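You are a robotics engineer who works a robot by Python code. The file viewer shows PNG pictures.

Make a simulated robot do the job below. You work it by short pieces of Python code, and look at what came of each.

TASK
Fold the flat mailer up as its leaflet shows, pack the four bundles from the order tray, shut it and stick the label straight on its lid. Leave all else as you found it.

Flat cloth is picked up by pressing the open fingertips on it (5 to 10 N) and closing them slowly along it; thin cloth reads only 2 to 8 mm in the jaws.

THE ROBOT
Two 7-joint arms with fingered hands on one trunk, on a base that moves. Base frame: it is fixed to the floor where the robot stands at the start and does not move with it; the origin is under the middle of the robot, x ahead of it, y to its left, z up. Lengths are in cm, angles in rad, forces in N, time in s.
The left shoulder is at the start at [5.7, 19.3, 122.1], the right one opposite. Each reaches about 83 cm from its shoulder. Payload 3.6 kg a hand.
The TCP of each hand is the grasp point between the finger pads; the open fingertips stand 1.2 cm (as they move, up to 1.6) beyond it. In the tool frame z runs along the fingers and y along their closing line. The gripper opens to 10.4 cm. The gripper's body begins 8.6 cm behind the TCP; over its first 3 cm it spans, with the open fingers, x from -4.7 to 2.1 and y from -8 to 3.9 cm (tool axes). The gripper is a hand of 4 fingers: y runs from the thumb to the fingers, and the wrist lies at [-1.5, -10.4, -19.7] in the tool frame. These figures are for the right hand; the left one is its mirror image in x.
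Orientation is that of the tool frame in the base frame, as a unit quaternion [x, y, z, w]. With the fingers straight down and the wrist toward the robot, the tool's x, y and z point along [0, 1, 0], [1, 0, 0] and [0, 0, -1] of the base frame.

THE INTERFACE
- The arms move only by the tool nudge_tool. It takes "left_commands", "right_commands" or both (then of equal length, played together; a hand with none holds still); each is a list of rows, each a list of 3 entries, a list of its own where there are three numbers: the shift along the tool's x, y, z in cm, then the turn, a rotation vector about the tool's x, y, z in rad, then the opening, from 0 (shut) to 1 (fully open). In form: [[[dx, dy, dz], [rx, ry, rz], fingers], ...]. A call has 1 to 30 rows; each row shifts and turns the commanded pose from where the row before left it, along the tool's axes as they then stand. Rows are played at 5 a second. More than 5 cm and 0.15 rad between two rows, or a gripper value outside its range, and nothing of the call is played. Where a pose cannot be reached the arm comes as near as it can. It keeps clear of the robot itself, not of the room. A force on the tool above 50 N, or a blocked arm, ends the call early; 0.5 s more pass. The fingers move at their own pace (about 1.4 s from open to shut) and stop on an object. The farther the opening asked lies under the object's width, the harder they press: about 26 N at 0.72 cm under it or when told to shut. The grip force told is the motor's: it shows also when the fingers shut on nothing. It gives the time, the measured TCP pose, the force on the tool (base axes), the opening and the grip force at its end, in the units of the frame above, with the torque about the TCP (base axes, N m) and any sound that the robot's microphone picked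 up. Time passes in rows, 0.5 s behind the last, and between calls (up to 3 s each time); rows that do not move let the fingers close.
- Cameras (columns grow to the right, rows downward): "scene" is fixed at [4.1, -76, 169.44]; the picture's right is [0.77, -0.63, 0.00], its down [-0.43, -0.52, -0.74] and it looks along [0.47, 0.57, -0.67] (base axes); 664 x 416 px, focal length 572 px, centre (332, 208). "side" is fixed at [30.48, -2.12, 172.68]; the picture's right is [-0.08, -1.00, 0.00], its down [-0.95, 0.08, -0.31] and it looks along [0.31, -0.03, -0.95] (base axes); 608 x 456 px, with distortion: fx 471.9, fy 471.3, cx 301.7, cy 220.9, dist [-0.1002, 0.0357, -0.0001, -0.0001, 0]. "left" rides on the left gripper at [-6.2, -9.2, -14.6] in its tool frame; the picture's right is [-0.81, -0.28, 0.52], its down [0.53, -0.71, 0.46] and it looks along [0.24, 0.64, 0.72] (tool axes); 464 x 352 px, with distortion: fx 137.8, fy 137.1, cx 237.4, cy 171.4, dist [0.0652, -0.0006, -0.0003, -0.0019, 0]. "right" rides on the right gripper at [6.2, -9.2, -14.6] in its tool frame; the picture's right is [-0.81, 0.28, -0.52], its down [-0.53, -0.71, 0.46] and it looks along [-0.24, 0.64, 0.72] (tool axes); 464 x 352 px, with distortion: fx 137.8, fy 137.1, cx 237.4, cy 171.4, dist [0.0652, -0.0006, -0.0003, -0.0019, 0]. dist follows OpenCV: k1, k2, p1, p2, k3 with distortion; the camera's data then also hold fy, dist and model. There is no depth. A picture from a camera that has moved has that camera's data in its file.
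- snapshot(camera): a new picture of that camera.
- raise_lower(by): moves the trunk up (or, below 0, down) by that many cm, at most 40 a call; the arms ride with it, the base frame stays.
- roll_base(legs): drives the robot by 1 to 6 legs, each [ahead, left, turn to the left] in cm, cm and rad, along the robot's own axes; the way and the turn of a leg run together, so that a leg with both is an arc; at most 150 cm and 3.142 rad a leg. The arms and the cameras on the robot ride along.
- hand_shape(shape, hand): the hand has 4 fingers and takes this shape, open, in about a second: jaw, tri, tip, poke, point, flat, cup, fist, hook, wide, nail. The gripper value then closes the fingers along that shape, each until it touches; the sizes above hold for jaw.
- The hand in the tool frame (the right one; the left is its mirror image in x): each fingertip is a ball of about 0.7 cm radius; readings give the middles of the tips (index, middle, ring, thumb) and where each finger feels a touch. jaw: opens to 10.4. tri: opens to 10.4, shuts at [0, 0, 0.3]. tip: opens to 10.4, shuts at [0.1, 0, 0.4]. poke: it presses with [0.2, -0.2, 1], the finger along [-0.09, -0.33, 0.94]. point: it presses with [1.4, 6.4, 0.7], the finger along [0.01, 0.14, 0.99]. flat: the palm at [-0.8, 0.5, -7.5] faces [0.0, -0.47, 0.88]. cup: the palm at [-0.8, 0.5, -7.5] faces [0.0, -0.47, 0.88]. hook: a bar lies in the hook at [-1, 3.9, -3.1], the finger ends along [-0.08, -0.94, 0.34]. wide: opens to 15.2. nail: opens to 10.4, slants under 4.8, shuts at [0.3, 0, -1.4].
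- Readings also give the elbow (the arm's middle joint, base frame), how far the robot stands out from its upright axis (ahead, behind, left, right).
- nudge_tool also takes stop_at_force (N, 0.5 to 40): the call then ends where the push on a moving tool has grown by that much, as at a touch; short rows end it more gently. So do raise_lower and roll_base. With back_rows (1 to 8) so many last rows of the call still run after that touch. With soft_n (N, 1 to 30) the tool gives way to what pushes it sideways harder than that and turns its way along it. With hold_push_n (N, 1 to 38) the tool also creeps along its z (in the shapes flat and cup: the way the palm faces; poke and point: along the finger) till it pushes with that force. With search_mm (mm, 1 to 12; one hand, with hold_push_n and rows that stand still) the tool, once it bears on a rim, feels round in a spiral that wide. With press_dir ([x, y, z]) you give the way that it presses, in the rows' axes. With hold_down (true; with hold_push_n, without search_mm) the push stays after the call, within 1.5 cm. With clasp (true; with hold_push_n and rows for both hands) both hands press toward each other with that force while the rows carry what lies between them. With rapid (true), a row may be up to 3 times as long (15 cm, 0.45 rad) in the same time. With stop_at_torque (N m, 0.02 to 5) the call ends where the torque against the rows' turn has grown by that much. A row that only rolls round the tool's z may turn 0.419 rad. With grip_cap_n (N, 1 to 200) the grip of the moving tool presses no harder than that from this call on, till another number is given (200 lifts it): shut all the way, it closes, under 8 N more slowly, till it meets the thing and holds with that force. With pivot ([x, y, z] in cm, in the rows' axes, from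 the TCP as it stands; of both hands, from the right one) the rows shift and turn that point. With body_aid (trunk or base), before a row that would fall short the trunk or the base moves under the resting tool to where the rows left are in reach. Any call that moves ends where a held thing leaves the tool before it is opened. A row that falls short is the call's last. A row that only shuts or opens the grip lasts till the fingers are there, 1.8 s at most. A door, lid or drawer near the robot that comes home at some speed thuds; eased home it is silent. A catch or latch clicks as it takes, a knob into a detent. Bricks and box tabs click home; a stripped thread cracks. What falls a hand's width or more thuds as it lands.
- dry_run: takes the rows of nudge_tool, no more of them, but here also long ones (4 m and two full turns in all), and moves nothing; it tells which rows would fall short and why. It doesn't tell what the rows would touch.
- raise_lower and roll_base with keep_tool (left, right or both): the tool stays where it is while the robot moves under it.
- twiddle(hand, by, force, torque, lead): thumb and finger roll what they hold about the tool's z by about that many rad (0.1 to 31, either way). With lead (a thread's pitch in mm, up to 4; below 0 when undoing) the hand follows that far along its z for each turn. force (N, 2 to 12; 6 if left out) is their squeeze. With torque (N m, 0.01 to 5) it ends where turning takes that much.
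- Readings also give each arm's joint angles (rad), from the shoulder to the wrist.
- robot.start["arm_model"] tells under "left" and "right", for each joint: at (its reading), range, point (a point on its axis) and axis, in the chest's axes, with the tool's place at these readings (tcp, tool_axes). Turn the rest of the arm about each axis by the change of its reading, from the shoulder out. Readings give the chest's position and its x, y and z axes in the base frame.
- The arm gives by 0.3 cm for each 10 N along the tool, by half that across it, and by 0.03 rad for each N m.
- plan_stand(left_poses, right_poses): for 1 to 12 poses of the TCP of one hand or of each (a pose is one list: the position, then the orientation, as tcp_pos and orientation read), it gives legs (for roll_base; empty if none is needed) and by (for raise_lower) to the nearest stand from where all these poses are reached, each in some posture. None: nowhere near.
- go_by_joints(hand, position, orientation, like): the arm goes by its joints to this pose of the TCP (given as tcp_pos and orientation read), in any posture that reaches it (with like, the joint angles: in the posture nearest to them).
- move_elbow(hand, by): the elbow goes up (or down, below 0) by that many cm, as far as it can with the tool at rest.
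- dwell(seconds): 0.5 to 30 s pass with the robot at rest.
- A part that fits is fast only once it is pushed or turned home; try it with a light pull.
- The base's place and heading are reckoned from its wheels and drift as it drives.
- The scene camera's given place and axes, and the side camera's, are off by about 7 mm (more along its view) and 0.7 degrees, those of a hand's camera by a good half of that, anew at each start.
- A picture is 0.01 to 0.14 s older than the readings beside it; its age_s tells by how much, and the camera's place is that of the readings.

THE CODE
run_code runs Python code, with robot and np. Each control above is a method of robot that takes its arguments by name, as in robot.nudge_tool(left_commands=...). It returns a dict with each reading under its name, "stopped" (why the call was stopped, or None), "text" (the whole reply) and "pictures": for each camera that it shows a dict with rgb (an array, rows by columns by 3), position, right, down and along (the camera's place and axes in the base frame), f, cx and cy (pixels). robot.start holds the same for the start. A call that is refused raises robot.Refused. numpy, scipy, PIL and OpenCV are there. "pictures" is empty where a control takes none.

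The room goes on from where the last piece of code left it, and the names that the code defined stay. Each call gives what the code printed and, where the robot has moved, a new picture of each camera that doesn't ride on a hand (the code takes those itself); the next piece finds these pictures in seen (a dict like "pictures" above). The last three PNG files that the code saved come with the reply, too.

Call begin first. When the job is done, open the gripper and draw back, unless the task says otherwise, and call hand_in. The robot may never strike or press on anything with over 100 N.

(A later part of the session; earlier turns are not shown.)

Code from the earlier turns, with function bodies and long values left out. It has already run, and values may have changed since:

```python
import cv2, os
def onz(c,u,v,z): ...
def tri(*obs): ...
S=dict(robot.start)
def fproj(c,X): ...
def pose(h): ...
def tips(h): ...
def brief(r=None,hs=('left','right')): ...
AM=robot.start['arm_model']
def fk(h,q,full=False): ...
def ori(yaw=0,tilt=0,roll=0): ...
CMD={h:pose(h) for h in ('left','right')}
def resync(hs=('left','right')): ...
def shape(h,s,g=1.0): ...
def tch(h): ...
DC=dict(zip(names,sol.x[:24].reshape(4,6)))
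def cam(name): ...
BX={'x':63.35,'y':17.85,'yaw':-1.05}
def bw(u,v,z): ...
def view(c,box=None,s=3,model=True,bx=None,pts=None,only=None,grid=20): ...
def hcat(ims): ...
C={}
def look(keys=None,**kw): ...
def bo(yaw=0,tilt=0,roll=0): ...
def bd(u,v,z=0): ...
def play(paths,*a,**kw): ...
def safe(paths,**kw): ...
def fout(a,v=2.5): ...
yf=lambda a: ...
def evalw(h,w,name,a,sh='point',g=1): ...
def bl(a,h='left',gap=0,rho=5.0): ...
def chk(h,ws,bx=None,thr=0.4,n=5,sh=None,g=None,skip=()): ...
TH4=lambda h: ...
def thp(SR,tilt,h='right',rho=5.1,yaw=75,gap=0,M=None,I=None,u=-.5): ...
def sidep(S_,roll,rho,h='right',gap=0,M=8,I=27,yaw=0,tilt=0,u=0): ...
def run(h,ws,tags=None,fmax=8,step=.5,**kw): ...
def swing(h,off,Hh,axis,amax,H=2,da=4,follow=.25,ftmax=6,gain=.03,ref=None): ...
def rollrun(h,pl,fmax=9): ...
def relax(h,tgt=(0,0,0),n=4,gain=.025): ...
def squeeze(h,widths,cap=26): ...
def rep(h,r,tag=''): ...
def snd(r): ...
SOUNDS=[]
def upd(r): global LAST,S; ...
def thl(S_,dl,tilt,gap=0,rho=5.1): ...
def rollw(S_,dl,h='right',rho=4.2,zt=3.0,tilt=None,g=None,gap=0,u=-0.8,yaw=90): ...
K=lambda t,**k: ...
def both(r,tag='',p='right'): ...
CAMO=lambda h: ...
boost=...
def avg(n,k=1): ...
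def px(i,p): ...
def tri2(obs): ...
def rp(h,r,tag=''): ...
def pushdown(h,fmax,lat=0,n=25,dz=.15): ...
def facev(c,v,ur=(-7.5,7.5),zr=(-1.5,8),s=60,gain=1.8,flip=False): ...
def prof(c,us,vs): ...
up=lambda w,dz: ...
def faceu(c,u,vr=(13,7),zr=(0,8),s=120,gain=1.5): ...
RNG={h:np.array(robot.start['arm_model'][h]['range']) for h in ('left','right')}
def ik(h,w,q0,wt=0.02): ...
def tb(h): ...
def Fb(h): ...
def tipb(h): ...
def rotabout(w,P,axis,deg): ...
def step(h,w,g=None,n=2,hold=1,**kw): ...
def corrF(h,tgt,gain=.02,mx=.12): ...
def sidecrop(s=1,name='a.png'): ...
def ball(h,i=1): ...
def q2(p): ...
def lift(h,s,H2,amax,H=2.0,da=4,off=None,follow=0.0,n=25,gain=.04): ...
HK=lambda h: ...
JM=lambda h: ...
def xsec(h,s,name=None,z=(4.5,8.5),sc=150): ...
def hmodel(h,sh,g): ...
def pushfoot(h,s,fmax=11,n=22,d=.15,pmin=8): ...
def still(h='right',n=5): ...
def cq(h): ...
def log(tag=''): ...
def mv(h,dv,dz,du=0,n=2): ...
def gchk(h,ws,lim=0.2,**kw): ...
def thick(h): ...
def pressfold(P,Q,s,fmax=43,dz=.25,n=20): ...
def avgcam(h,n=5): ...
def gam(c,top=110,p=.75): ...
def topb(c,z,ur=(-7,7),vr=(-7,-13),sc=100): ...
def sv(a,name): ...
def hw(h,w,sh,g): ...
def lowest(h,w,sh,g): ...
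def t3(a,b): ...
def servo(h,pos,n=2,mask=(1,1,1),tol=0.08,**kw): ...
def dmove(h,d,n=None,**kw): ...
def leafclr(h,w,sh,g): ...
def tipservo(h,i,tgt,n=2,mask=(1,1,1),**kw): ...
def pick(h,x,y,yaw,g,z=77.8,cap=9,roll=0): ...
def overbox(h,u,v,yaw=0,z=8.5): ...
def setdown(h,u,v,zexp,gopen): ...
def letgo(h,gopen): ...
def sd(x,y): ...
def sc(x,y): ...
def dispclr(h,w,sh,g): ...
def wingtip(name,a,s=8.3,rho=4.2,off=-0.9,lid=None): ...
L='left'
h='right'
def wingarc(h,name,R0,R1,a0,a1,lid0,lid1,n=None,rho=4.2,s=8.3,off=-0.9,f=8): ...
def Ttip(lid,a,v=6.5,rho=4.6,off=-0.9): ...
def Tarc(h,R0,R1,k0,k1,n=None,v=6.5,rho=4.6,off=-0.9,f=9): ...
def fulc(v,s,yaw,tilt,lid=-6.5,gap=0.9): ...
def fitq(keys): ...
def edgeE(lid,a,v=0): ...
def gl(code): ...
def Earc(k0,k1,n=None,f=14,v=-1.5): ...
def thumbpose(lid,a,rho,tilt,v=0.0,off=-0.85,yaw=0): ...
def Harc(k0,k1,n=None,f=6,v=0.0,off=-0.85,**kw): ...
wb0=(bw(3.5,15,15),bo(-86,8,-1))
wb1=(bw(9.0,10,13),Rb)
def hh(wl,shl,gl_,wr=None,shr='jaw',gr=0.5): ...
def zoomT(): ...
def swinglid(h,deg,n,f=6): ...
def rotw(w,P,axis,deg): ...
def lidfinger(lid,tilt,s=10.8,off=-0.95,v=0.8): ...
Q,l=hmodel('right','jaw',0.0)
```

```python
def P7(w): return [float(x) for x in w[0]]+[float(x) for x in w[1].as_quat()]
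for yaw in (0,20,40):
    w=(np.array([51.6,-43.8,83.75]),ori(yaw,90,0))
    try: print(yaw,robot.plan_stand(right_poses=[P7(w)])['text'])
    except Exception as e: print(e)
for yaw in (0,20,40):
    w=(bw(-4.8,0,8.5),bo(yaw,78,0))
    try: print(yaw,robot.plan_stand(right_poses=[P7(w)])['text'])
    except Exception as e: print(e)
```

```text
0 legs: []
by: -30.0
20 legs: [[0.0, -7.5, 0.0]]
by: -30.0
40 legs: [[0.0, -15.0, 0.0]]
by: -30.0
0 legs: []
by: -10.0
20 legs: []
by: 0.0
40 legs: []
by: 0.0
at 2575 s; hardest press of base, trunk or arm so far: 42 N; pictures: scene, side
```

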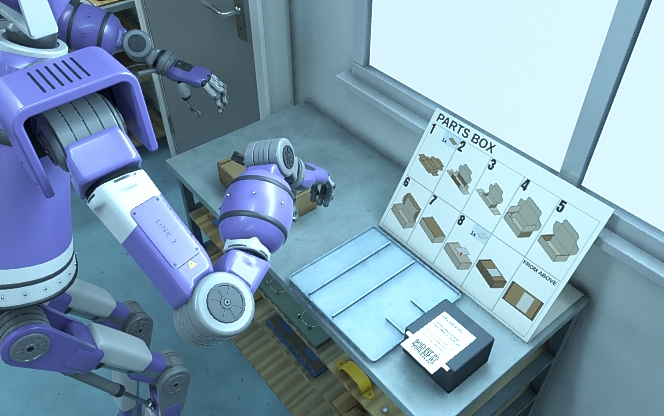

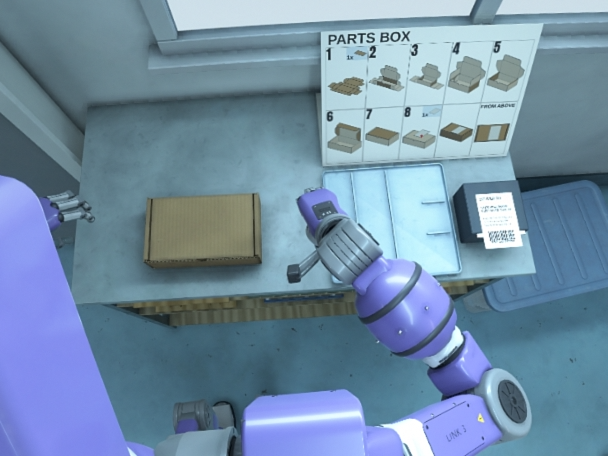

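```python
def tryik(h,w,sh=(0,0,0),q0=None):
    q0=np.array(S[h+'_joint angles']) if q0 is None else np.array(q0)
    q,e=ik(h,(w[0]-np.array(sh),w[1]),q0)
    pts=fk(h,q,True)[2]+np.array(sh)
    return q.round(2),round(e,3),'elb',pts[3].round(0),'wr',pts[5].round(0),'marg',round(float(np.min(np.minimum(q-RNG[h][:,0],RNG[h][:,1]-q))),2)
for yaw in (0,20):
  w=(np.array([51.6,-43.8,83.75]),ori(yaw,90,0))
  for sh in ((0,-30,0),(0,-35,0),(0,-30,-10),(0,-30,-20),(-8,-30,-10),(-8,-30,-20)):
    print('disp',yaw,sh,*tryik('right',w,sh))
for yaw in (0,20):
  w=(bw(-4.8,0,8.5),bo(yaw,78,0))
  for sh in ((0,0,0),(0,0,-10),(0,0,-20),(-8,0,-10),(-8,0,-20),(0,10,-10)):
    print('box',yaw,sh,*tryik('right',w,sh))
```

```text
disp 0 (0, -30, 0) [ 0.02  0.35 -0.07  1.23  0.33  1.36  0.06] 0.002 elb [ 12. -43.  94.] wr [ 32. -45.  73.] marg 0.65
disp 0 (0, -35, 0) [ 0.58  0.77 -1.48  1.3  -1.84 -1.88  2.59] 0.002 elb [ 24. -57.  99.] wr [ 32. -45.  73.] marg 0.13
disp 0 (0, -30, -10) [-0.19  0.34  0.11  1.74  0.32  1.02  0.06] 0.001 elb [  6. -43.  87.] wr [ 32. -45.  73.] marg 0.74
disp 0 (0, -30, -20) [-0.28  0.29  0.28  2.13  0.31  0.71  0.12] 0.001 elb [  3. -42.  78.] wr [ 32. -45.  73.] marg 0.38
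disp 0 (-8, -30, -10) [0.06 0.36 0.04 1.6  0.34 0.93 0.04] 0.002 elb [  5. -43.  84.] wr [ 32. -45.  73.] marg 0.76
disp 0 (-8, -30, -20) [-0.01  0.34  0.19  1.98  0.33  0.6   0.07] 0.001 elb [  3. -43.  75.] wr [ 32. -45.  73.] marg 0.53
disp 20 (0, -30, 0) [ 0.14  0.55 -0.24  1.06  0.3   1.51  0.32] 0.003 elb [ 16. -48.  96.] wr [ 34. -52.  73.] marg 0.49
disp 20 (0, -35, 0) [ 0.1   0.49 -0.27  1.17  0.28  1.44  0.22] 0.002 elb [ 14. -51.  95.] wr [ 34. -52.  73.] marg 0.57
disp 20 (0, -30, -10) [-0.14  0.62  0.01  1.6   0.32  1.19  0.33] 0.002 elb [  9. -50.  89.] wr [ 34. -52.  73.] marg 0.82
disp 20 (0, -30, -20) [-0.3   0.6   0.28  1.98  0.31  0.91  0.42] 0.001 elb [  6. -51.  81.] wr [ 34. -52.  73.] marg 0.53
disp 20 (-8, -30, -10) [ 0.14  0.63 -0.11  1.44  0.33  1.12  0.35] 0.002 elb [  8. -50.  87.] wr [ 34. -52.  73.] marg 0.89
disp 20 (-8, -30, -20) [0.   0.67 0.11 1.82 0.36 0.81 0.39] 0.001 elb [  5. -52.  79.] wr [ 34. -52.  73.] marg 0.69
box 0 (0, 0, 0) [ 0.04 -0.17 -0.38  1.4   0.21  0.98 -0.52] 0.002 elb [12.  4. 93.] wr [34. 15. 78.] marg 0.23
box 0 (0, 0, -10) [ 0.67  0.42 -1.43  1.84 -1.69 -1.49  1.72] 0.002 elb [ 28. -12.  84.] wr [34. 15. 78.] marg 0.52
box 0 (0, 0, -20) [ 0.62  0.42 -1.27  2.17 -1.61 -1.32  1.41] 0.002 elb [ 27. -12.  74.] wr [34. 15. 78.] marg 0.34
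box 0 (-8, 0, -10) [ 0.81  0.37 -1.37  1.68 -1.56 -1.4   1.82] 0.002 elb [ 25. -11.  85.] wr [34. 15. 78.] marg 0.61
box 0 (-8, 0, -20) [ 0.77  0.38 -1.17  2.   -1.46 -1.23  1.5 ] 0.002 elb [ 24. -11.  75.] wr [34. 15. 78.] marg 0.51
box 0 (0, 10, -10) [ 0.54  0.7  -1.26  1.98 -1.72 -1.41  1.9 ] 0.002 elb [ 24. -10.  87.] wr [34. 15. 78.] marg 0.54
box 20 (0, 0, 0) [ 0.1   0.11 -0.48  1.49  0.19  0.84 -0.24] 0.002 elb [13. -4. 92.] wr [36.  8. 78.] marg 0.51
box 20 (0, 0, -10) [-0.01  0.11 -0.43  1.93  0.16  0.51 -0.27] 0.001 elb [10. -4. 83.] wr [36.  8. 78.] marg 0.51
box 20 (0, 0, -20) [-0.04  0.03 -0.42  2.27  0.06  0.16 -0.22] 0.001 elb [ 9. -2. 73.] wr [36.  8. 78.] marg 0.25
box 20 (-8, 0, -10) [ 0.22  0.07 -0.4   1.75  0.19  0.45 -0.21] 0.002 elb [ 9. -3. 81.] wr [36.  8. 78.] marg 0.47
box 20 (-8, 0, -20) [ 0.22 -0.   -0.36  2.08  0.07  0.09 -0.15] 0.001 elb [ 9. -1. 71.] wr [36.  8. 78.] marg 0.4
box 20 (0, 10, -10) [-0.07  0.32 -0.26  1.99  0.24  0.55 -0.09] 0.001 elb [ 9. -1. 85.] wr [36.  8. 78.] marg 0.53
at 2575 s; hardest press of base, trunk or arm so far: 42 N; pictures: none, as the robot has not moved
```

```python
def leafrect(c,yr=(-26,-53),sr=(0,15),s=40):
    d=np.array([0.56,0,1.0]); d/=np.linalg.norm(d)
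    ys=np.arange(yr[0],yr[1],-1/s); ss=np.arange(sr[1],sr[0],-1/s)
    YY,SS=np.meshgrid(ys,ss)
    X=np.stack([73.9+SS.ravel()*d[0],YY.ravel(),76+SS.ravel()*d[2]],1)
    uv=fproj(c,X).reshape(len(ss),len(ys),2).astype(np.float32)
    return cv2.remap(np.asarray(c['rgb']).astype(np.uint8),uv[...,0],uv[...,1],cv2.INTER_CUBIC)
cs=avgcam('side',4); cc=avgcam('scene',4)
sv(np.vstack([leafrect(cs),leafrect(cc)]),'a.png')
sv(hcat([view(cs,(440,170,550,260),6,False),view(cc,(390,285,510,400),5,False)]),'b.png')
CS0,CC0=cs,cc
```

```text
at 2575 s; hardest press of base, trunk or arm so far: 42 N; pictures: a.png, b.png
```

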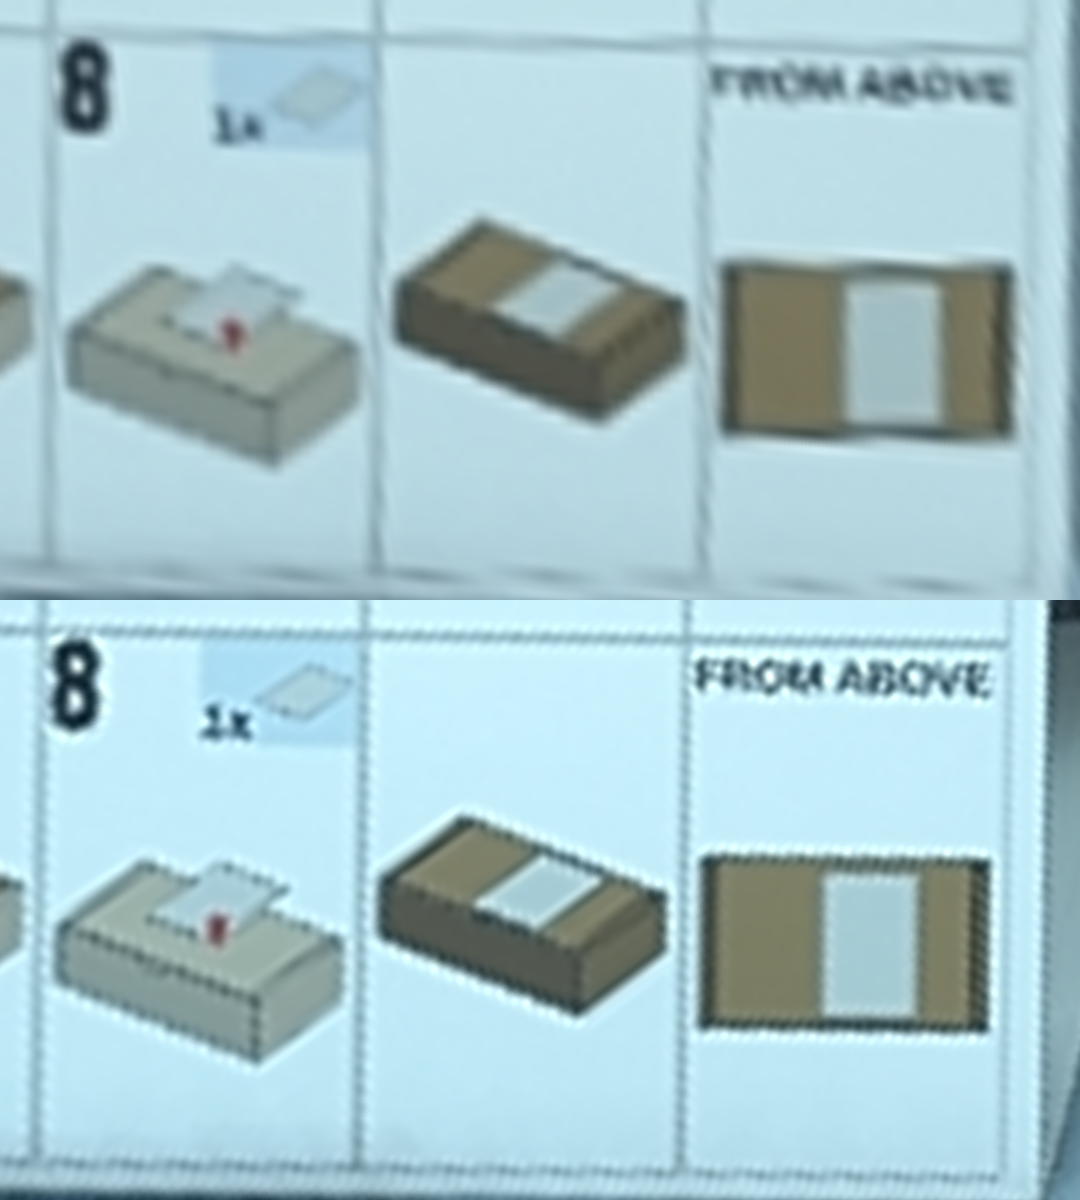

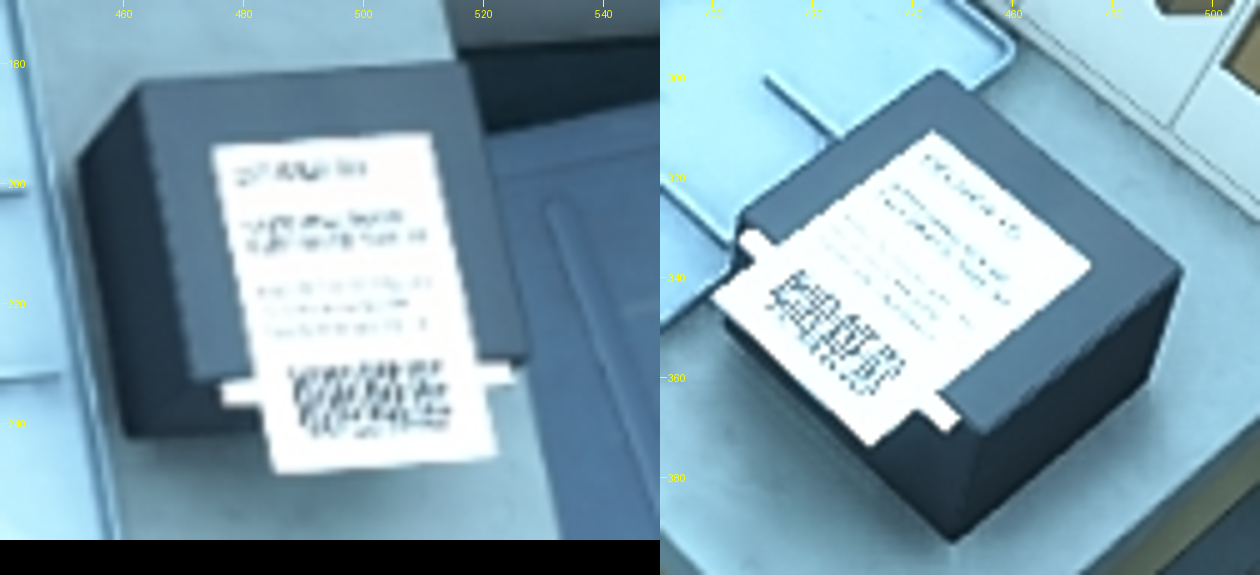

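```python
h='right';L='left'
resync()
wR=(np.array([50.,-11.,97.]),ori(5,55,0))
wL=(CMD[L][0]+np.array([-4,0,8.]),CMD[L][1])
print(tryik(h,wR),tryik(L,wL))
print(play({h:[wR],L:[wL]},dry=True))
print(chk(h,[wR],thr=3),chk(L,[wL],thr=3))
```

```text
(array([-0.51,  0.4 ,  0.34,  2.41,  0.32,  0.05,  0.19]), np.float64(0.001), 'elb', array([ -1., -15., 103.]), 'wr', array([ 28., -14., 100.]), 'marg', 0.11) (array([ 1.37,  1.54, -1.3 ,  2.23,  1.79, -0.39, -0.51]), np.float64(0.001), 'elb', array([ 24.,  67., 121.]), 'wr', array([ 47.,  51., 114.]), 'marg', 0.29)
every row is in reach
left fingertips at the last pose, as now bent (base frame): [[57.0, 34.7, 99.1], [58.4, 35.7, 99.2], [59.6, 36.8, 99.6], [53.8, 39.6, 97.2]]
right fingertips at the last pose, as now bent (base frame): [[52.2, -10.2, 99.6], [52.4, -11.9, 99.6], [52.3, -13.5, 99.9], [48.3, -11.1, 94.2]]
{} {}
at 2575 s; hardest press of base, trunk or arm so far: 42 N; pictures: scene, side
```

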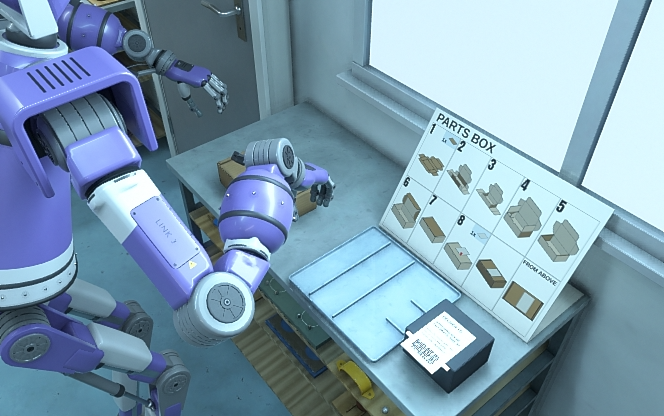

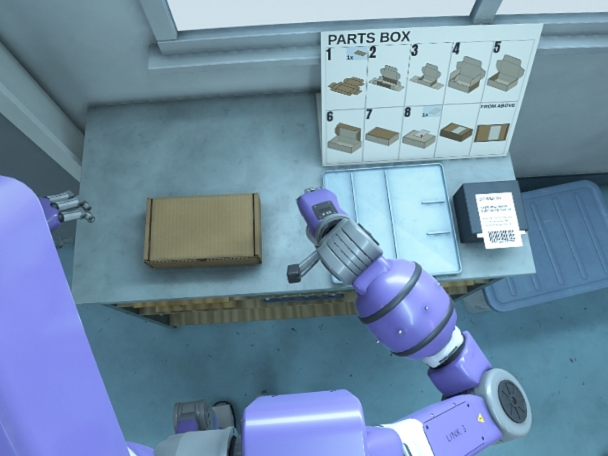

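```python
wR=(np.array([52.,-11.,94.]),ori(5,58,0))
r=safe({h:[wR],L:[wL]}); brief(r)
r=upd(robot.roll_base(legs=[[0,-32,0]],stop_at_force=10)); resync()
print(r['text'])
C['right']=cam('right'); sv(view(C['right'],None,2.5,False),'a.png')
```

```text
L [55.65 37.53 98.49] F [-0.2 -0.1  0.5] T [ 0.    0.   -0.01] w 4.68 g 0.1 q [ 1.38  1.54 -1.3   2.23  1.79 -0.39 -0.52]
R [ 52.03 -10.88  94.08] F [ 0.  -0.3 -0.6] T [ 0.02  0.03 -0.02] w 5.21 g 0.1 q [-0.39  0.36  0.27  2.25 -0.02  0.16  0.47]
time_s: 2583.7
left_tcp_pos: [55.17, 5.43, 98.52]
left_orientation: [0.933, 0.32, 0.055, 0.157]
left_contact_force: [-0.3, -1.3, 0.9]
left_torque: [0.03, 0.02, -0.03]
left_gripper_width: 4.68
left_grasp_force: 0.0
left_shape: jaw
left_fingertips: [[-0.63, 2.98, 0.44], [1.09, 3.11, 0.37], [2.65, 3.08, 0.08], [-0.11, -3.1, 0.3]]
left_joint angles: [1.377, 1.543, -1.304, 2.227, 1.794, -0.389, -0.518]
left_elbow: [23.72, 35.28, 121.02]
right_tcp_pos: [51.56, -42.99, 94.15]
right_orientation: [0.589, 0.649, 0.356, 0.324]
right_contact_force: [-1.1, -0.3, 0.0]
right_torque: [-0.01, -0.05, 0.04]
right_gripper_width: 5.21
right_grasp_force: 0.1
right_shape: jaw
right_fingertips: [[0.62, 3.29, 0.44], [-1.08, 3.35, 0.4], [-2.67, 3.39, -0.06], [0.01, -3.34, 0.26]]
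right_joint angles: [-0.391, 0.367, 0.271, 2.253, -0.021, 0.155, 0.468]
right_elbow: [0.9, -46.18, 100.26]
trunk travel left (down, up): [-45.5, 8.1]
robot x, y, heading: [14.16, -14.89, -0.006]
stands out: [46.7, 26.0, 56.9, 40.0]
chest position: [17.68, -15.02, 123.41]
chest axes: [[0.9233, -0.007, -0.3841], [0.0077, 1.0, 0.0004], [0.384, -0.0033, 0.9233]]
hardest press of base, trunk or arm so far: 42 N
at 2584 s; hardest press of base, trunk or arm so far: 42 N; pictures: scene, side, a.png
```

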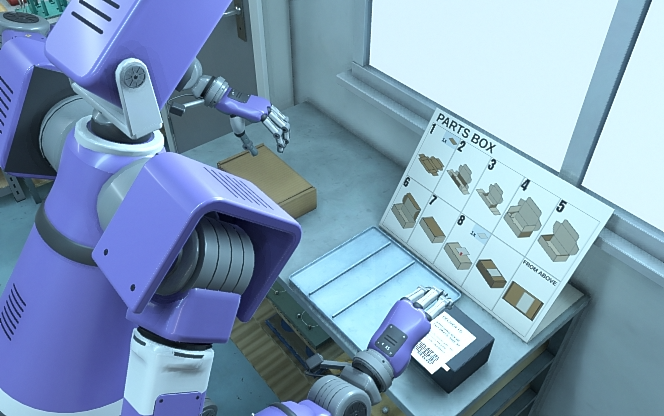

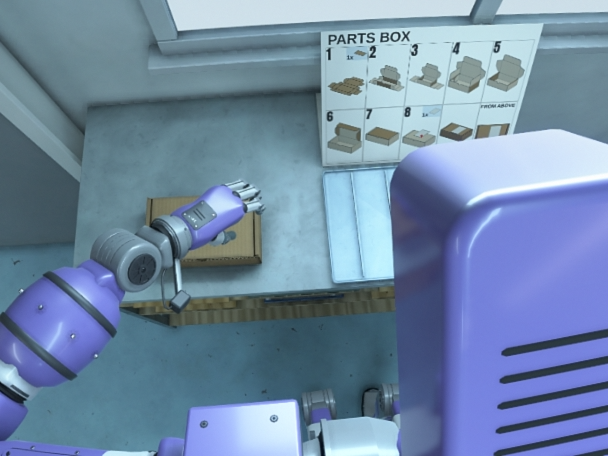

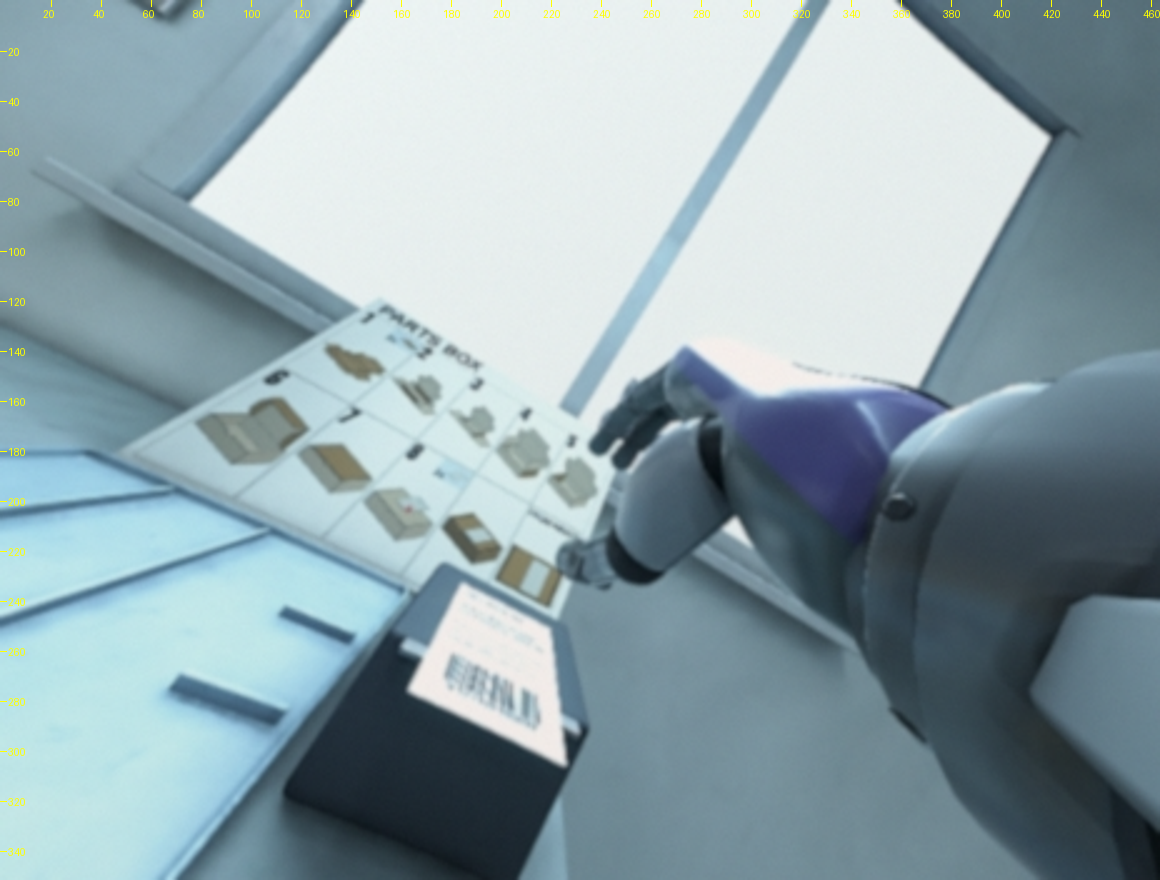

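```python
V=[avgcam(h,3)]
for w in [(np.array([46.,-47.,90.]),ori(0,70,0)),(np.array([45.5,-43.7,88.]),ori(0,88,0))]:
    print(tryik(h,w),dispclr(h,w,'jaw',.5))
    r=safe({h:[w]},hold=2); V.append(avgcam(h,3))
shape(h,'tri',1.0)
for g in (0.3,0.15,0.0):
    r=step(h,CMD[h],g=g,n=1,hold=7,grip_cap_n=12); print(g,S['right_gripper_width'],S['right_grasp_force'],S['right_fingertips'])
V.append(avgcam(h,3))
r=step(h,CMD[h],g=0.3,n=1,hold=5)
brief(r,[h])
sv(hcat([view(c,(120,130,300,352),3,False) for c in V[1:3]]),'a.png'); sv(view(V[3],None,2.5,False),'b.png')
```

```text
(array([-0.42,  0.18,  0.33,  1.94,  0.01,  0.71,  0.38]), np.float64(0.0), 'elb', array([ -1., -41., 100.]), 'wr', array([ 24., -49.,  87.]), 'marg', 0.57) [(7.82, 'thumb'), (5.4, 'thumb')]
(array([-0.22,  0.07,  0.27,  1.59, -0.03,  1.2 ,  0.29]), np.float64(0.001), 'elb', array([  4., -37.,  96.]), 'wr', array([ 25., -45.,  78.]), 'marg', 0.48) [(6.72, 'thumb'), (4.2, 'thumb')]
0.3 3.23 0.0 [[0.92, 2.26, 0.35], [-0.86, 2.19, 0.4], [-2.5, -0.71, -5.52], [-0.01, -2.34, 0.26]]
0.15 1.56 0.0 [[0.91, 1.52, 0.39], [-0.91, 1.51, 0.42], [-2.5, -0.71, -5.52], [-0.06, -1.59, 0.32]]
0.0 0.04 12.2 [[0.85, 0.22, 0.4], [-0.88, 0.2, 0.29], [-2.46, -0.46, -6.61], [0.07, -0.48, 0.14]]
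R [ 45.58 -43.78  88.05] F [-0.3  1.1  0.7] T [-0.02 -0.01 -0.02] w 3.16 g 0.1 q [-0.25  0.18  0.16  1.61  0.13  1.2   0.16]
at 2597 s; hardest press of base, trunk or arm so far: 42 N; pictures: scene, side, a.png, b.png
```

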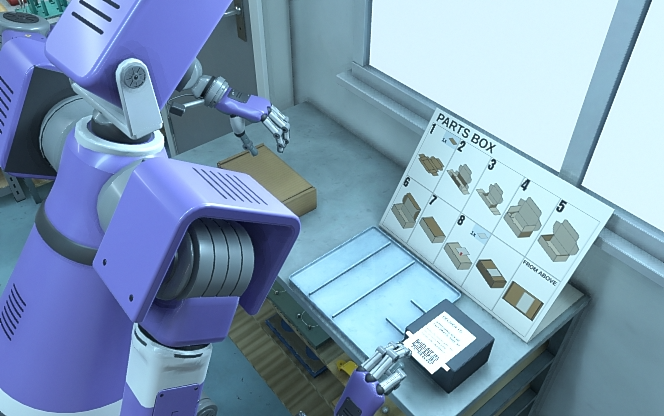

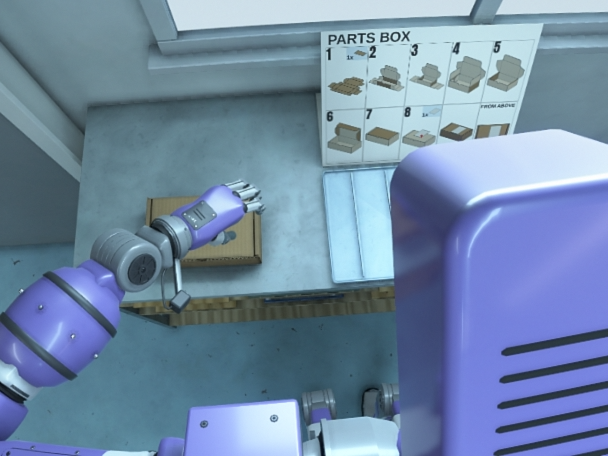

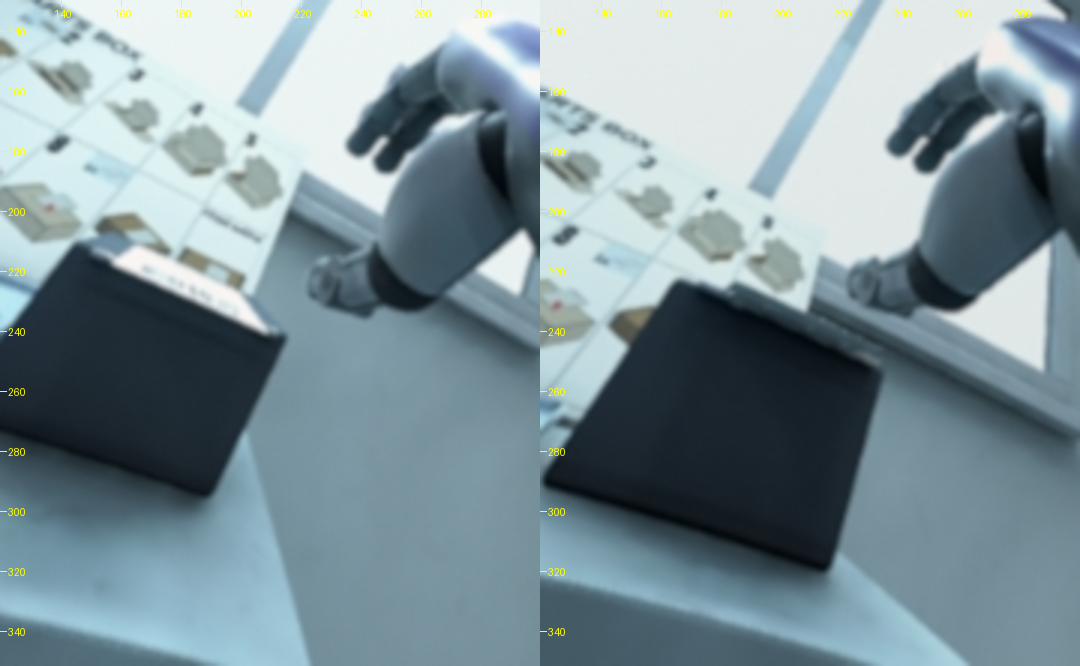

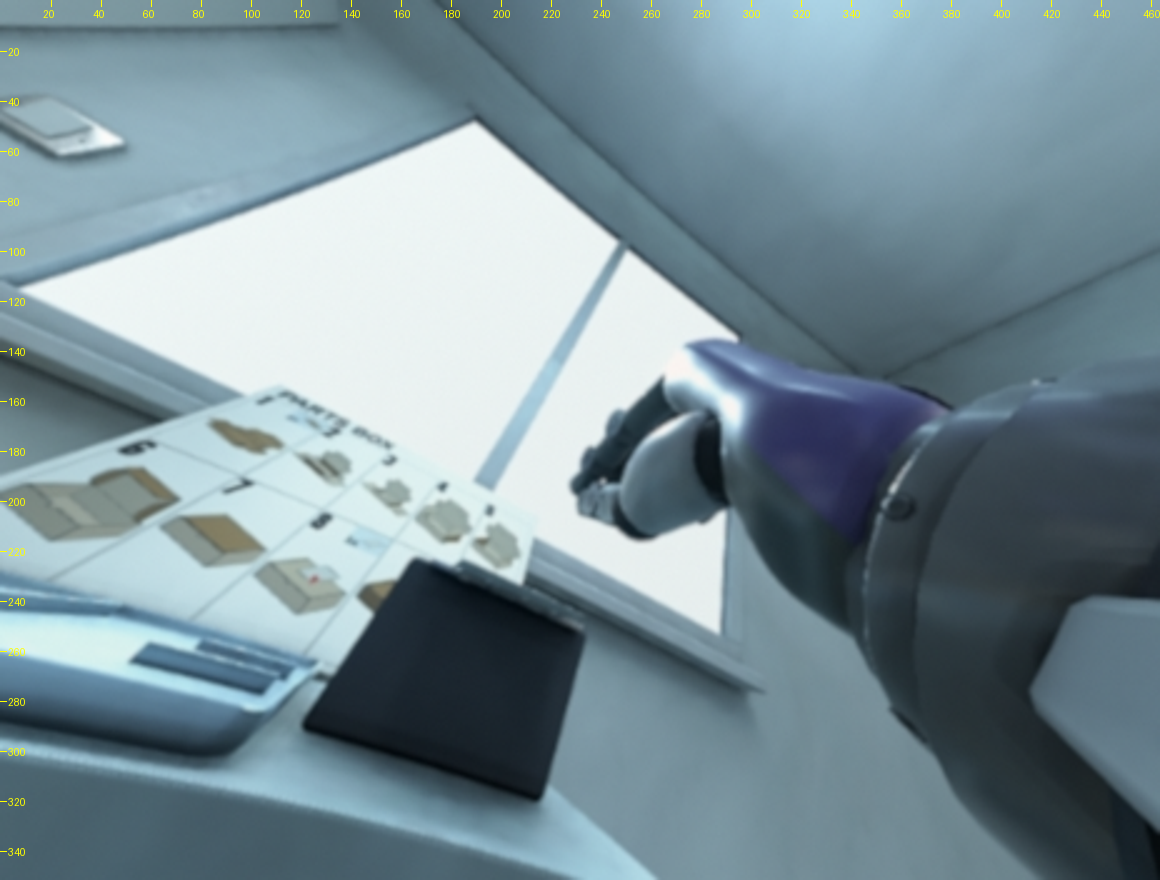

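```python
LC=np.array([(62.15,-39.95,83.75),(62.0,-47.67,83.75),(50.57,-47.52,83.75),(50.6,-39.8,83.75)])
sv(hcat([view(V[0],(150,220,245,315),7,False,pts=LC,grid=10),view(V[1],(140,190,225,260),7,False,pts=LC,grid=10)]),'a.png')
c2=dict(V[2]); c2['rgb']=gam(V[2]['rgb']) if False else (255*(V[2]['f32']/255)**0.6).astype(np.uint8)
sv(view(c2,(160,210,245,265),12,False,pts=LC,grid=10),'b.png')
for c in V[:3]: print(np.round(c['position'],1),fproj(c,LC).round(1).tolist())
```

```text
[ 33.4 -38.3  94.1] [[184.8, 228.6], [219.5, 246.9], [226.5, 295.9], [165.6, 267.2]]
[ 28.8 -40.7  86.2] [[164.8, 208.6], [198.4, 224.3], [208.9, 236.6], [157.6, 213.4]]
[ 30.2 -37.4  79.2] [[170.8, 230.6], [205.8, 246.0], [231.6, 243.3], [184.0, 220.3]]
at 2597 s; hardest press of base, trunk or arm so far: 42 N; pictures: a.png, b.png
```

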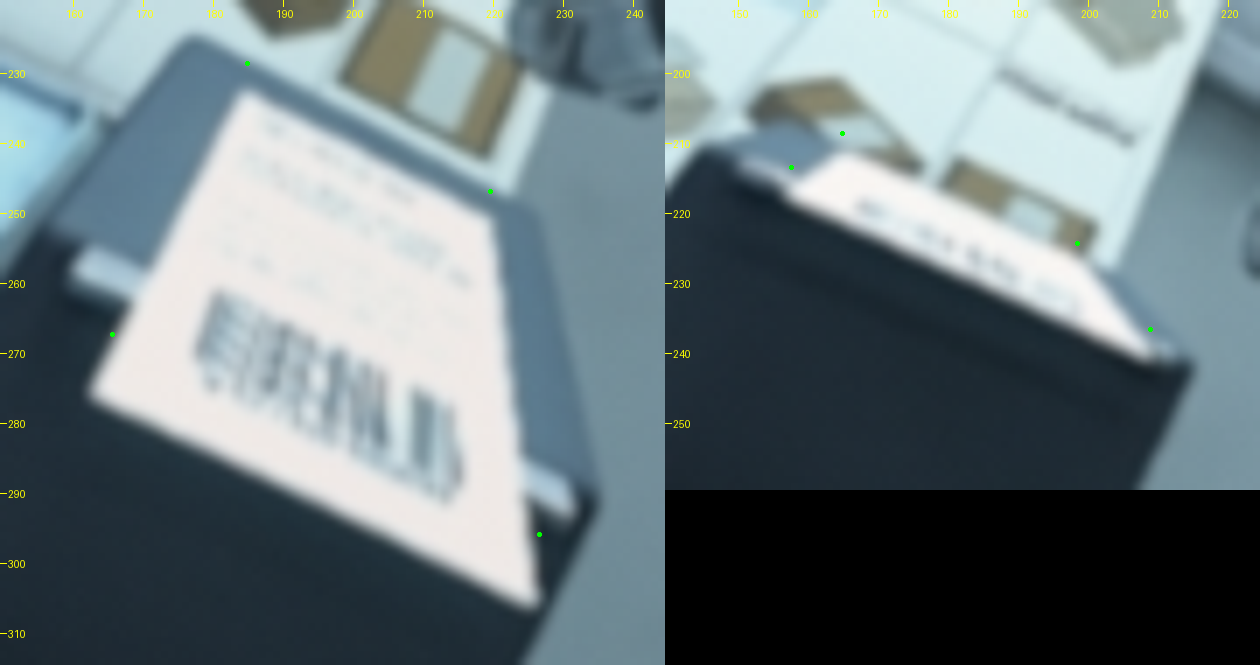

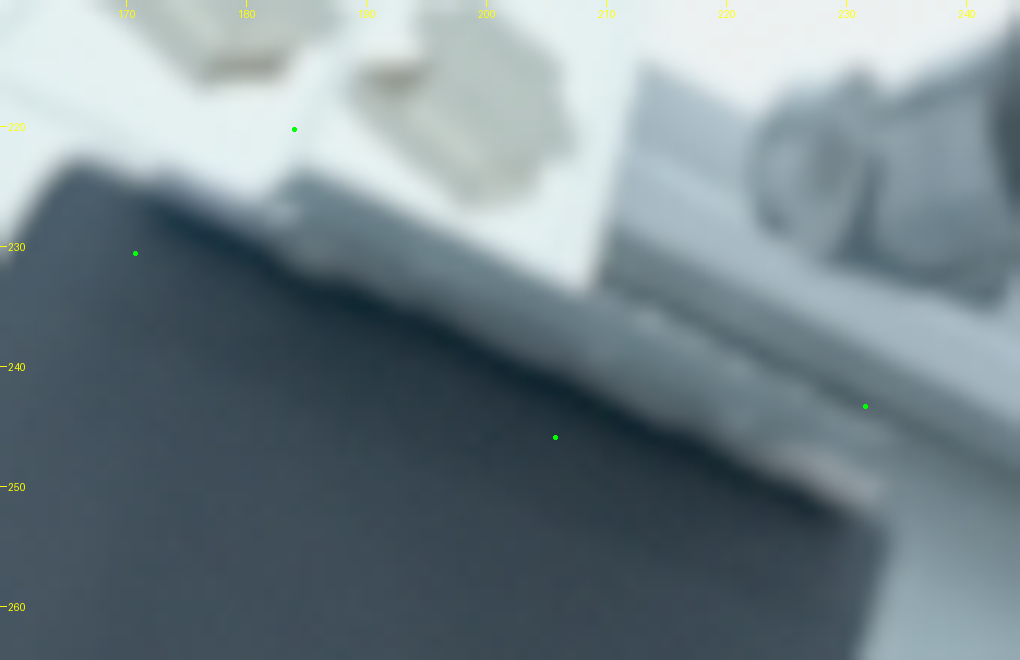

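```python
FL_=tri((V[0],184.3,232.3),(V[1],165.3,211.2)); FR_=tri((V[0],219.5,250.3),(V[1],198.7,226.3))
NR_=tri((V[0],226.5,306.8),(V[1],209.2,241.3),(V[2],234,246.5)); NL_=tri((V[0],162.0,276.3),(V[1],156.5,217.7),(V[2],184.5,223.3))
for k in (FL_,FR_,NR_,NL_): print(k[0].round(2),k[1])
print('lip L',tri((V[0],159.5,259.5),(V[1],149.5,213.5),(V[2],173,223.7)))
print('lip R',tri((V[0],231.3,293.5),(V[1],212,240.5),(V[2],232.5,250)))
print('disp top L',tri((V[0],155,253),(V[1],145,211),(V[2],165.5,222.5)),'R',tri((V[0],235,290.5),(V[1],215,241.5),(V[2],233.5,253.5)))
print('disp bottom R',onz(V[2],216,319.5,76),onz(V[1],189.5,295.5,76),tri((V[2],216,319.5),(V[1],189.5,295.5)))
print(DC)
```

```text
[ 61.55 -40.26  83.39] [0.06, 0.06]
[ 61.27 -47.77  83.48] [0.01, 0.01]
[ 49.77 -47.63  83.35] [0.02, 0.01, 0.01]
[ 49.96 -39.97  83.32] [0.05, 0.05, 0.01]
lip L (array([ 52.3 , -38.89,  83.17]), [0.04, 0.02, 0.04])
lip R (array([ 52.05, -48.73,  83.3 ]), [0.01, 0.02, 0.01])
disp top L (array([ 53.23, -38.05,  83.1 ]), [0.06, 0.08, 0.02]) R (array([ 53.2 , -49.67,  83.16]), [0.02, 0.03, 0.02])
disp bottom R [ 53.22 -49.75  76.  ] [ 53.05 -49.65  76.  ] (array([ 52.98, -49.63,  76.03]), [0.0, 0.0])
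{'side': array([ 0.18, -0.12,  0.61, -0.  ,  0.  , -0.  ]), 'scene': array([ 0.07,  0.45, -0.65,  0.  , -0.01, -0.01]), 'left': array([-0.07, -0.79,  0.15, -0.  ,  0.  , -0.  ]), 'right': array([ 0.08, -0.18, -0.47,  0.01, -0.  , -0.  ])}
at 2597 s; hardest press of base, trunk or arm so far: 42 N; pictures: none, as the robot has not moved
```

```python
RL=ori(-1.2,90,0)
w1=(np.array([45.5,-43.7,83.35]),RL); w2=(np.array([48.0,-43.75,83.35]),RL)
print(tryik(h,(np.array([50.6,-43.8,83.35]),RL)))
r=safe({h:[w1,w2]},hold=2,step=1.5); print(servo(h,w2[0])); brief(r,[h]); print(tips(h).round(2), (pose(h)[1].inv()*RL).as_rotvec(degrees=True))
c=avgcam(h,3); V.append(c)
LC=np.array([FL_[0],FR_[0],NR_[0],NL_[0]])
c2=dict(c); c2['rgb']=(255*(c['f32']/255)**0.7).astype(np.uint8)
sv(view(c2,(170,150,290,260),8,False,pts=np.vstack([LC,tips(h)]),grid=10),'a.png')
sv(view(cam('scene'),(360,290,500,416),7,False),'b.png')
```

```text
(array([0.01, 0.17, 0.11, 1.25, 0.1 , 1.33, 0.15]), np.float64(0.0), 'elb', array([ 11., -40.,  93.]), 'wr', array([ 31., -45.,  73.]), 'marg', 0.57)
[ 47.96 -43.79  83.3 ]
R [ 47.96 -43.79  83.3 ] F [ 1.4 -0.2 -1.2] T [ 0.    0.01 -0.03] w 3.16 g 0.0 q [-0.06  0.19  0.08  1.28  0.15  1.37  0.12]
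[[ 48.32 -42.85  85.45]
 [ 48.32 -44.66  85.61]
 [ 42.4  -46.18  82.62]
 [ 48.25 -43.77  80.95]] [0.   0.06 0.11]
at 2600 s; hardest press of base, trunk or arm so far: 42 N; pictures: scene, side, a.png, b.png
```

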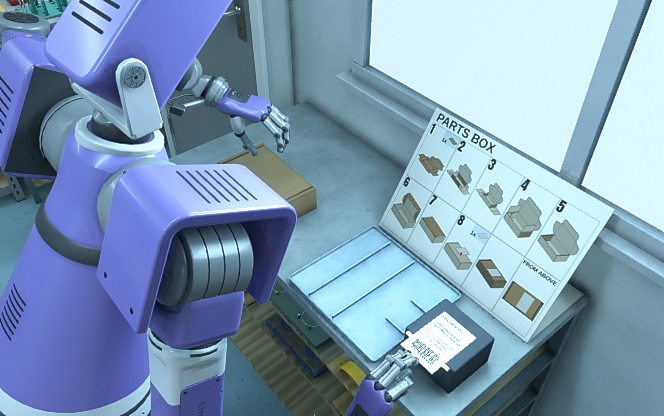

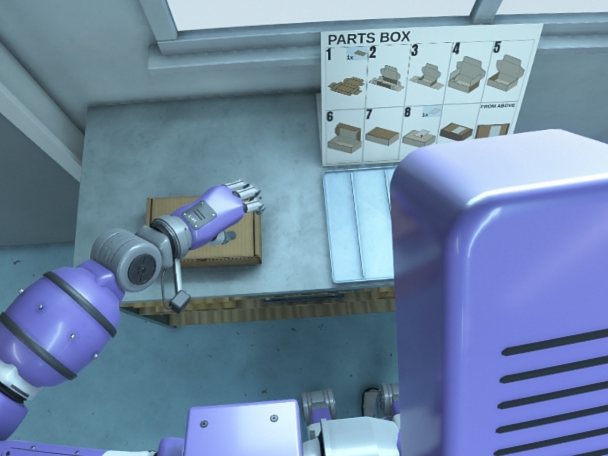

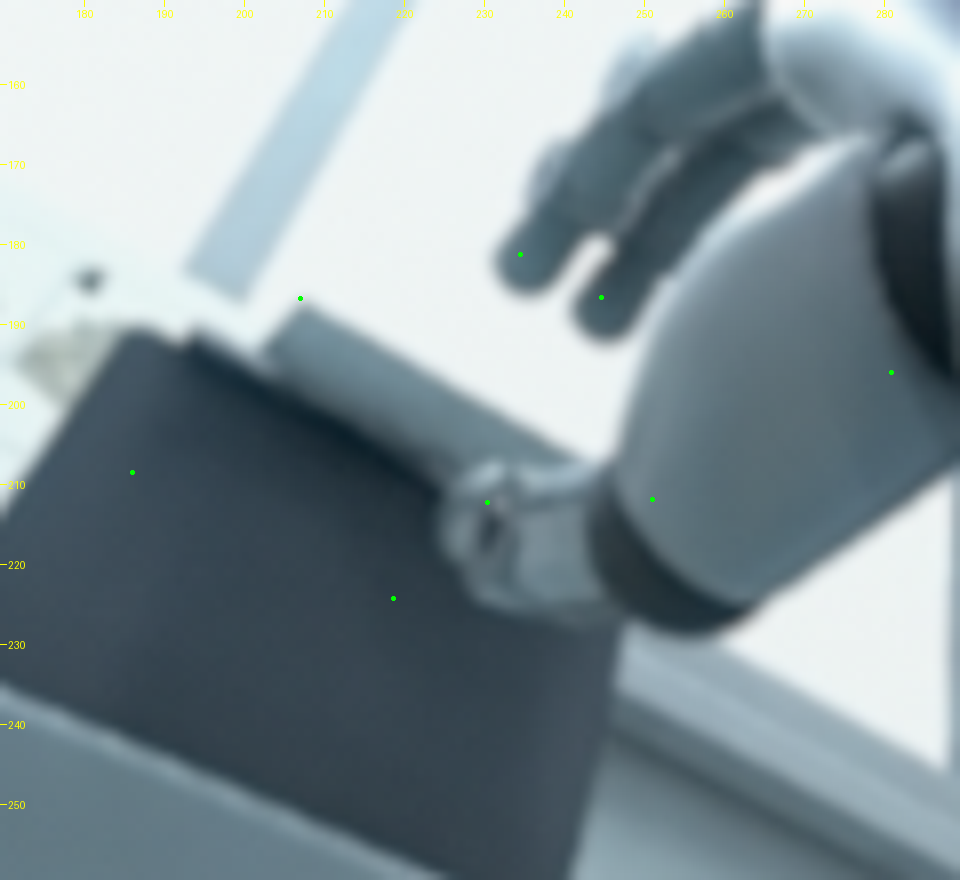

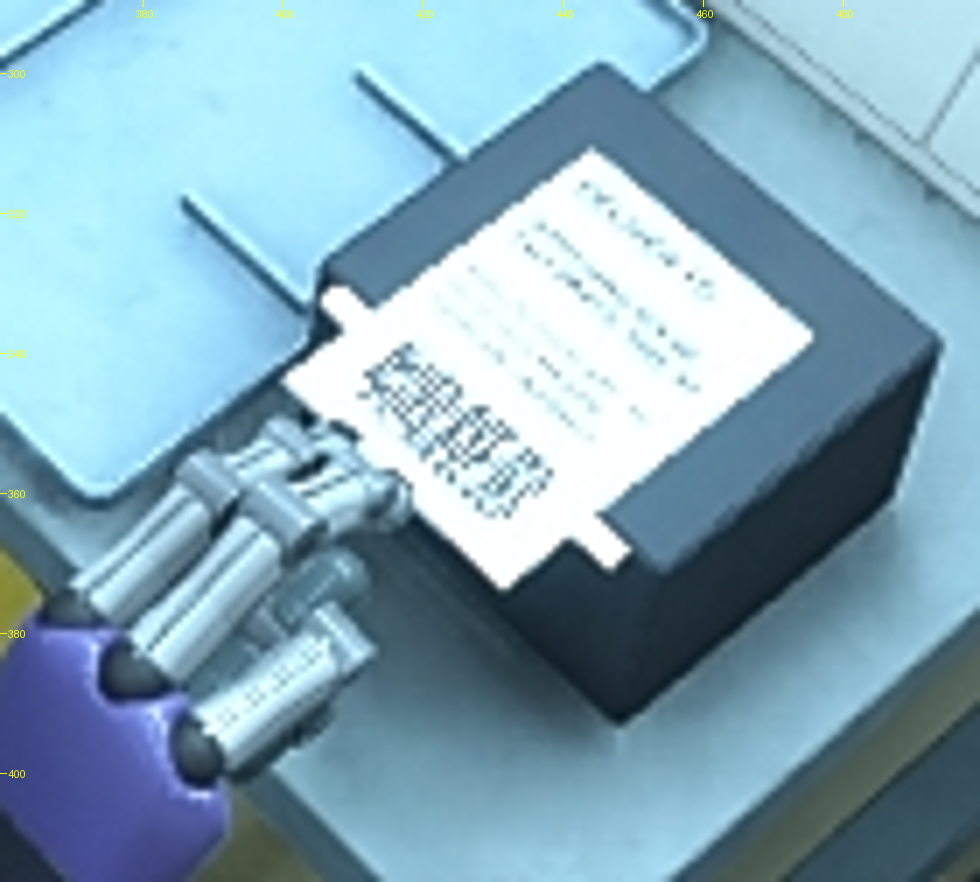

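```python
dmove(h,(2.65,-0.05,0.08),n=6,stop_at_force=4); print(servo(h,(50.65,-43.83,83.38))); brief(None,[h])
ca=avgcam(h,2)
r=step(h,CMD[h],g=0.12,n=1,hold=3,grip_cap_n=12); print(S['right_gripper_width'],S['right_grasp_force'],tch(h))
r=step(h,CMD[h],g=0.0,n=1,hold=5,grip_cap_n=12); print(r['text']); print(tips(h).round(2),tch(h))
cb=avgcam(h,3)
def g7(c,p=0.7):
    c2=dict(c); c2['rgb']=(255*(np.asarray(c.get('f32',c['rgb']),float)/255)**p).astype(np.uint8); return c2
sv(hcat([view(g7(c),(180,150,280,250),6,False,pts=LC,grid=10) for c in (ca,cb)]),'a.png')
sv(view(cam('scene'),(360,290,500,416),7,False),'b.png')
```

```text
[ 50.64 -43.87  83.38]
R [ 50.64 -43.87  83.38] F [-0.3  0.1  0.5] T [-0.02  0.03 -0.02] w 3.16 g 0.1 q [0.01 0.2  0.07 1.25 0.14 1.33 0.12]
1.23 0.0 None
time_s: 2604.6
left_tcp_pos: [55.16, 5.48, 98.5]
left_orientation: [0.933, 0.32, 0.055, 0.157]
left_contact_force: [0.0, -0.3, -0.9]
left_mean force: [0.15, 0.03, -0.07]
left_torque: [0.01, 0.03, 0.04]
left_gripper_width: 4.68
left_grasp_force: 0.1
left_shape: jaw
left_fingertips: [[-0.63, 2.98, 0.44], [1.09, 3.11, 0.37], [2.65, 3.08, 0.08], [-0.11, -3.1, 0.3]]
left_joint angles: [1.377, 1.543, -1.304, 2.227, 1.794, -0.389, -0.518]
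left_elbow: [23.72, 35.28, 121.02]
right_tcp_pos: [50.66, -43.85, 83.43]
right_orientation: [0.505, 0.494, 0.494, 0.506]
right_contact_force: [-0.5, 0.1, 3.1]
right_mean force: [0.11, 0.11, 1.97]
right_torque: [0.01, -0.03, 0.05]
right_gripper_width: 0.02
right_grasp_force: 12.2
right_shape: tri
right_fingertips: [[0.84, 0.52, 0.33], [-0.87, 0.63, 0.36], [-2.53, -0.62, -6.26], [0.11, -0.48, 0.25]]
right_touch: [[0.85, 0.12, 0.43], [-0.83, 0.15, 0.23], -, [0.0, 0.04, 0.17]]
right_joint angles: [0.01, 0.197, 0.075, 1.253, 0.145, 1.332, 0.122]
right_elbow: [10.68, -40.41, 93.29]
right joints allow a turn about the tool's z of: [1.222, -5.411]
trunk travel left (down, up): [-45.5, 8.1]
robot x, y, heading: [14.16, -14.88, -0.006]
stands out: [46.7, 26.0, 57.0, 35.3]
chest position: [17.75, -14.92, 123.43]
chest axes: [[0.9233, -0.0071, -0.3841], [0.0077, 1.0, -0.0001], [0.3841, -0.0028, 0.9233]]
hardest press of base, trunk or arm so far: 42 N
[[ 51.01 -43.02  83.95]
 [ 51.   -44.73  84.06]
 [ 44.34 -46.24  82.81]
 [ 50.91 -43.75  82.95]] [[51.11, -43.01, 83.55], [50.87, -44.68, 83.58], None, [50.83, -43.85, 83.47]]
at 2605 s; hardest press of base, trunk or arm so far: 42 N; pictures: scene, side, a.png, b.png
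```

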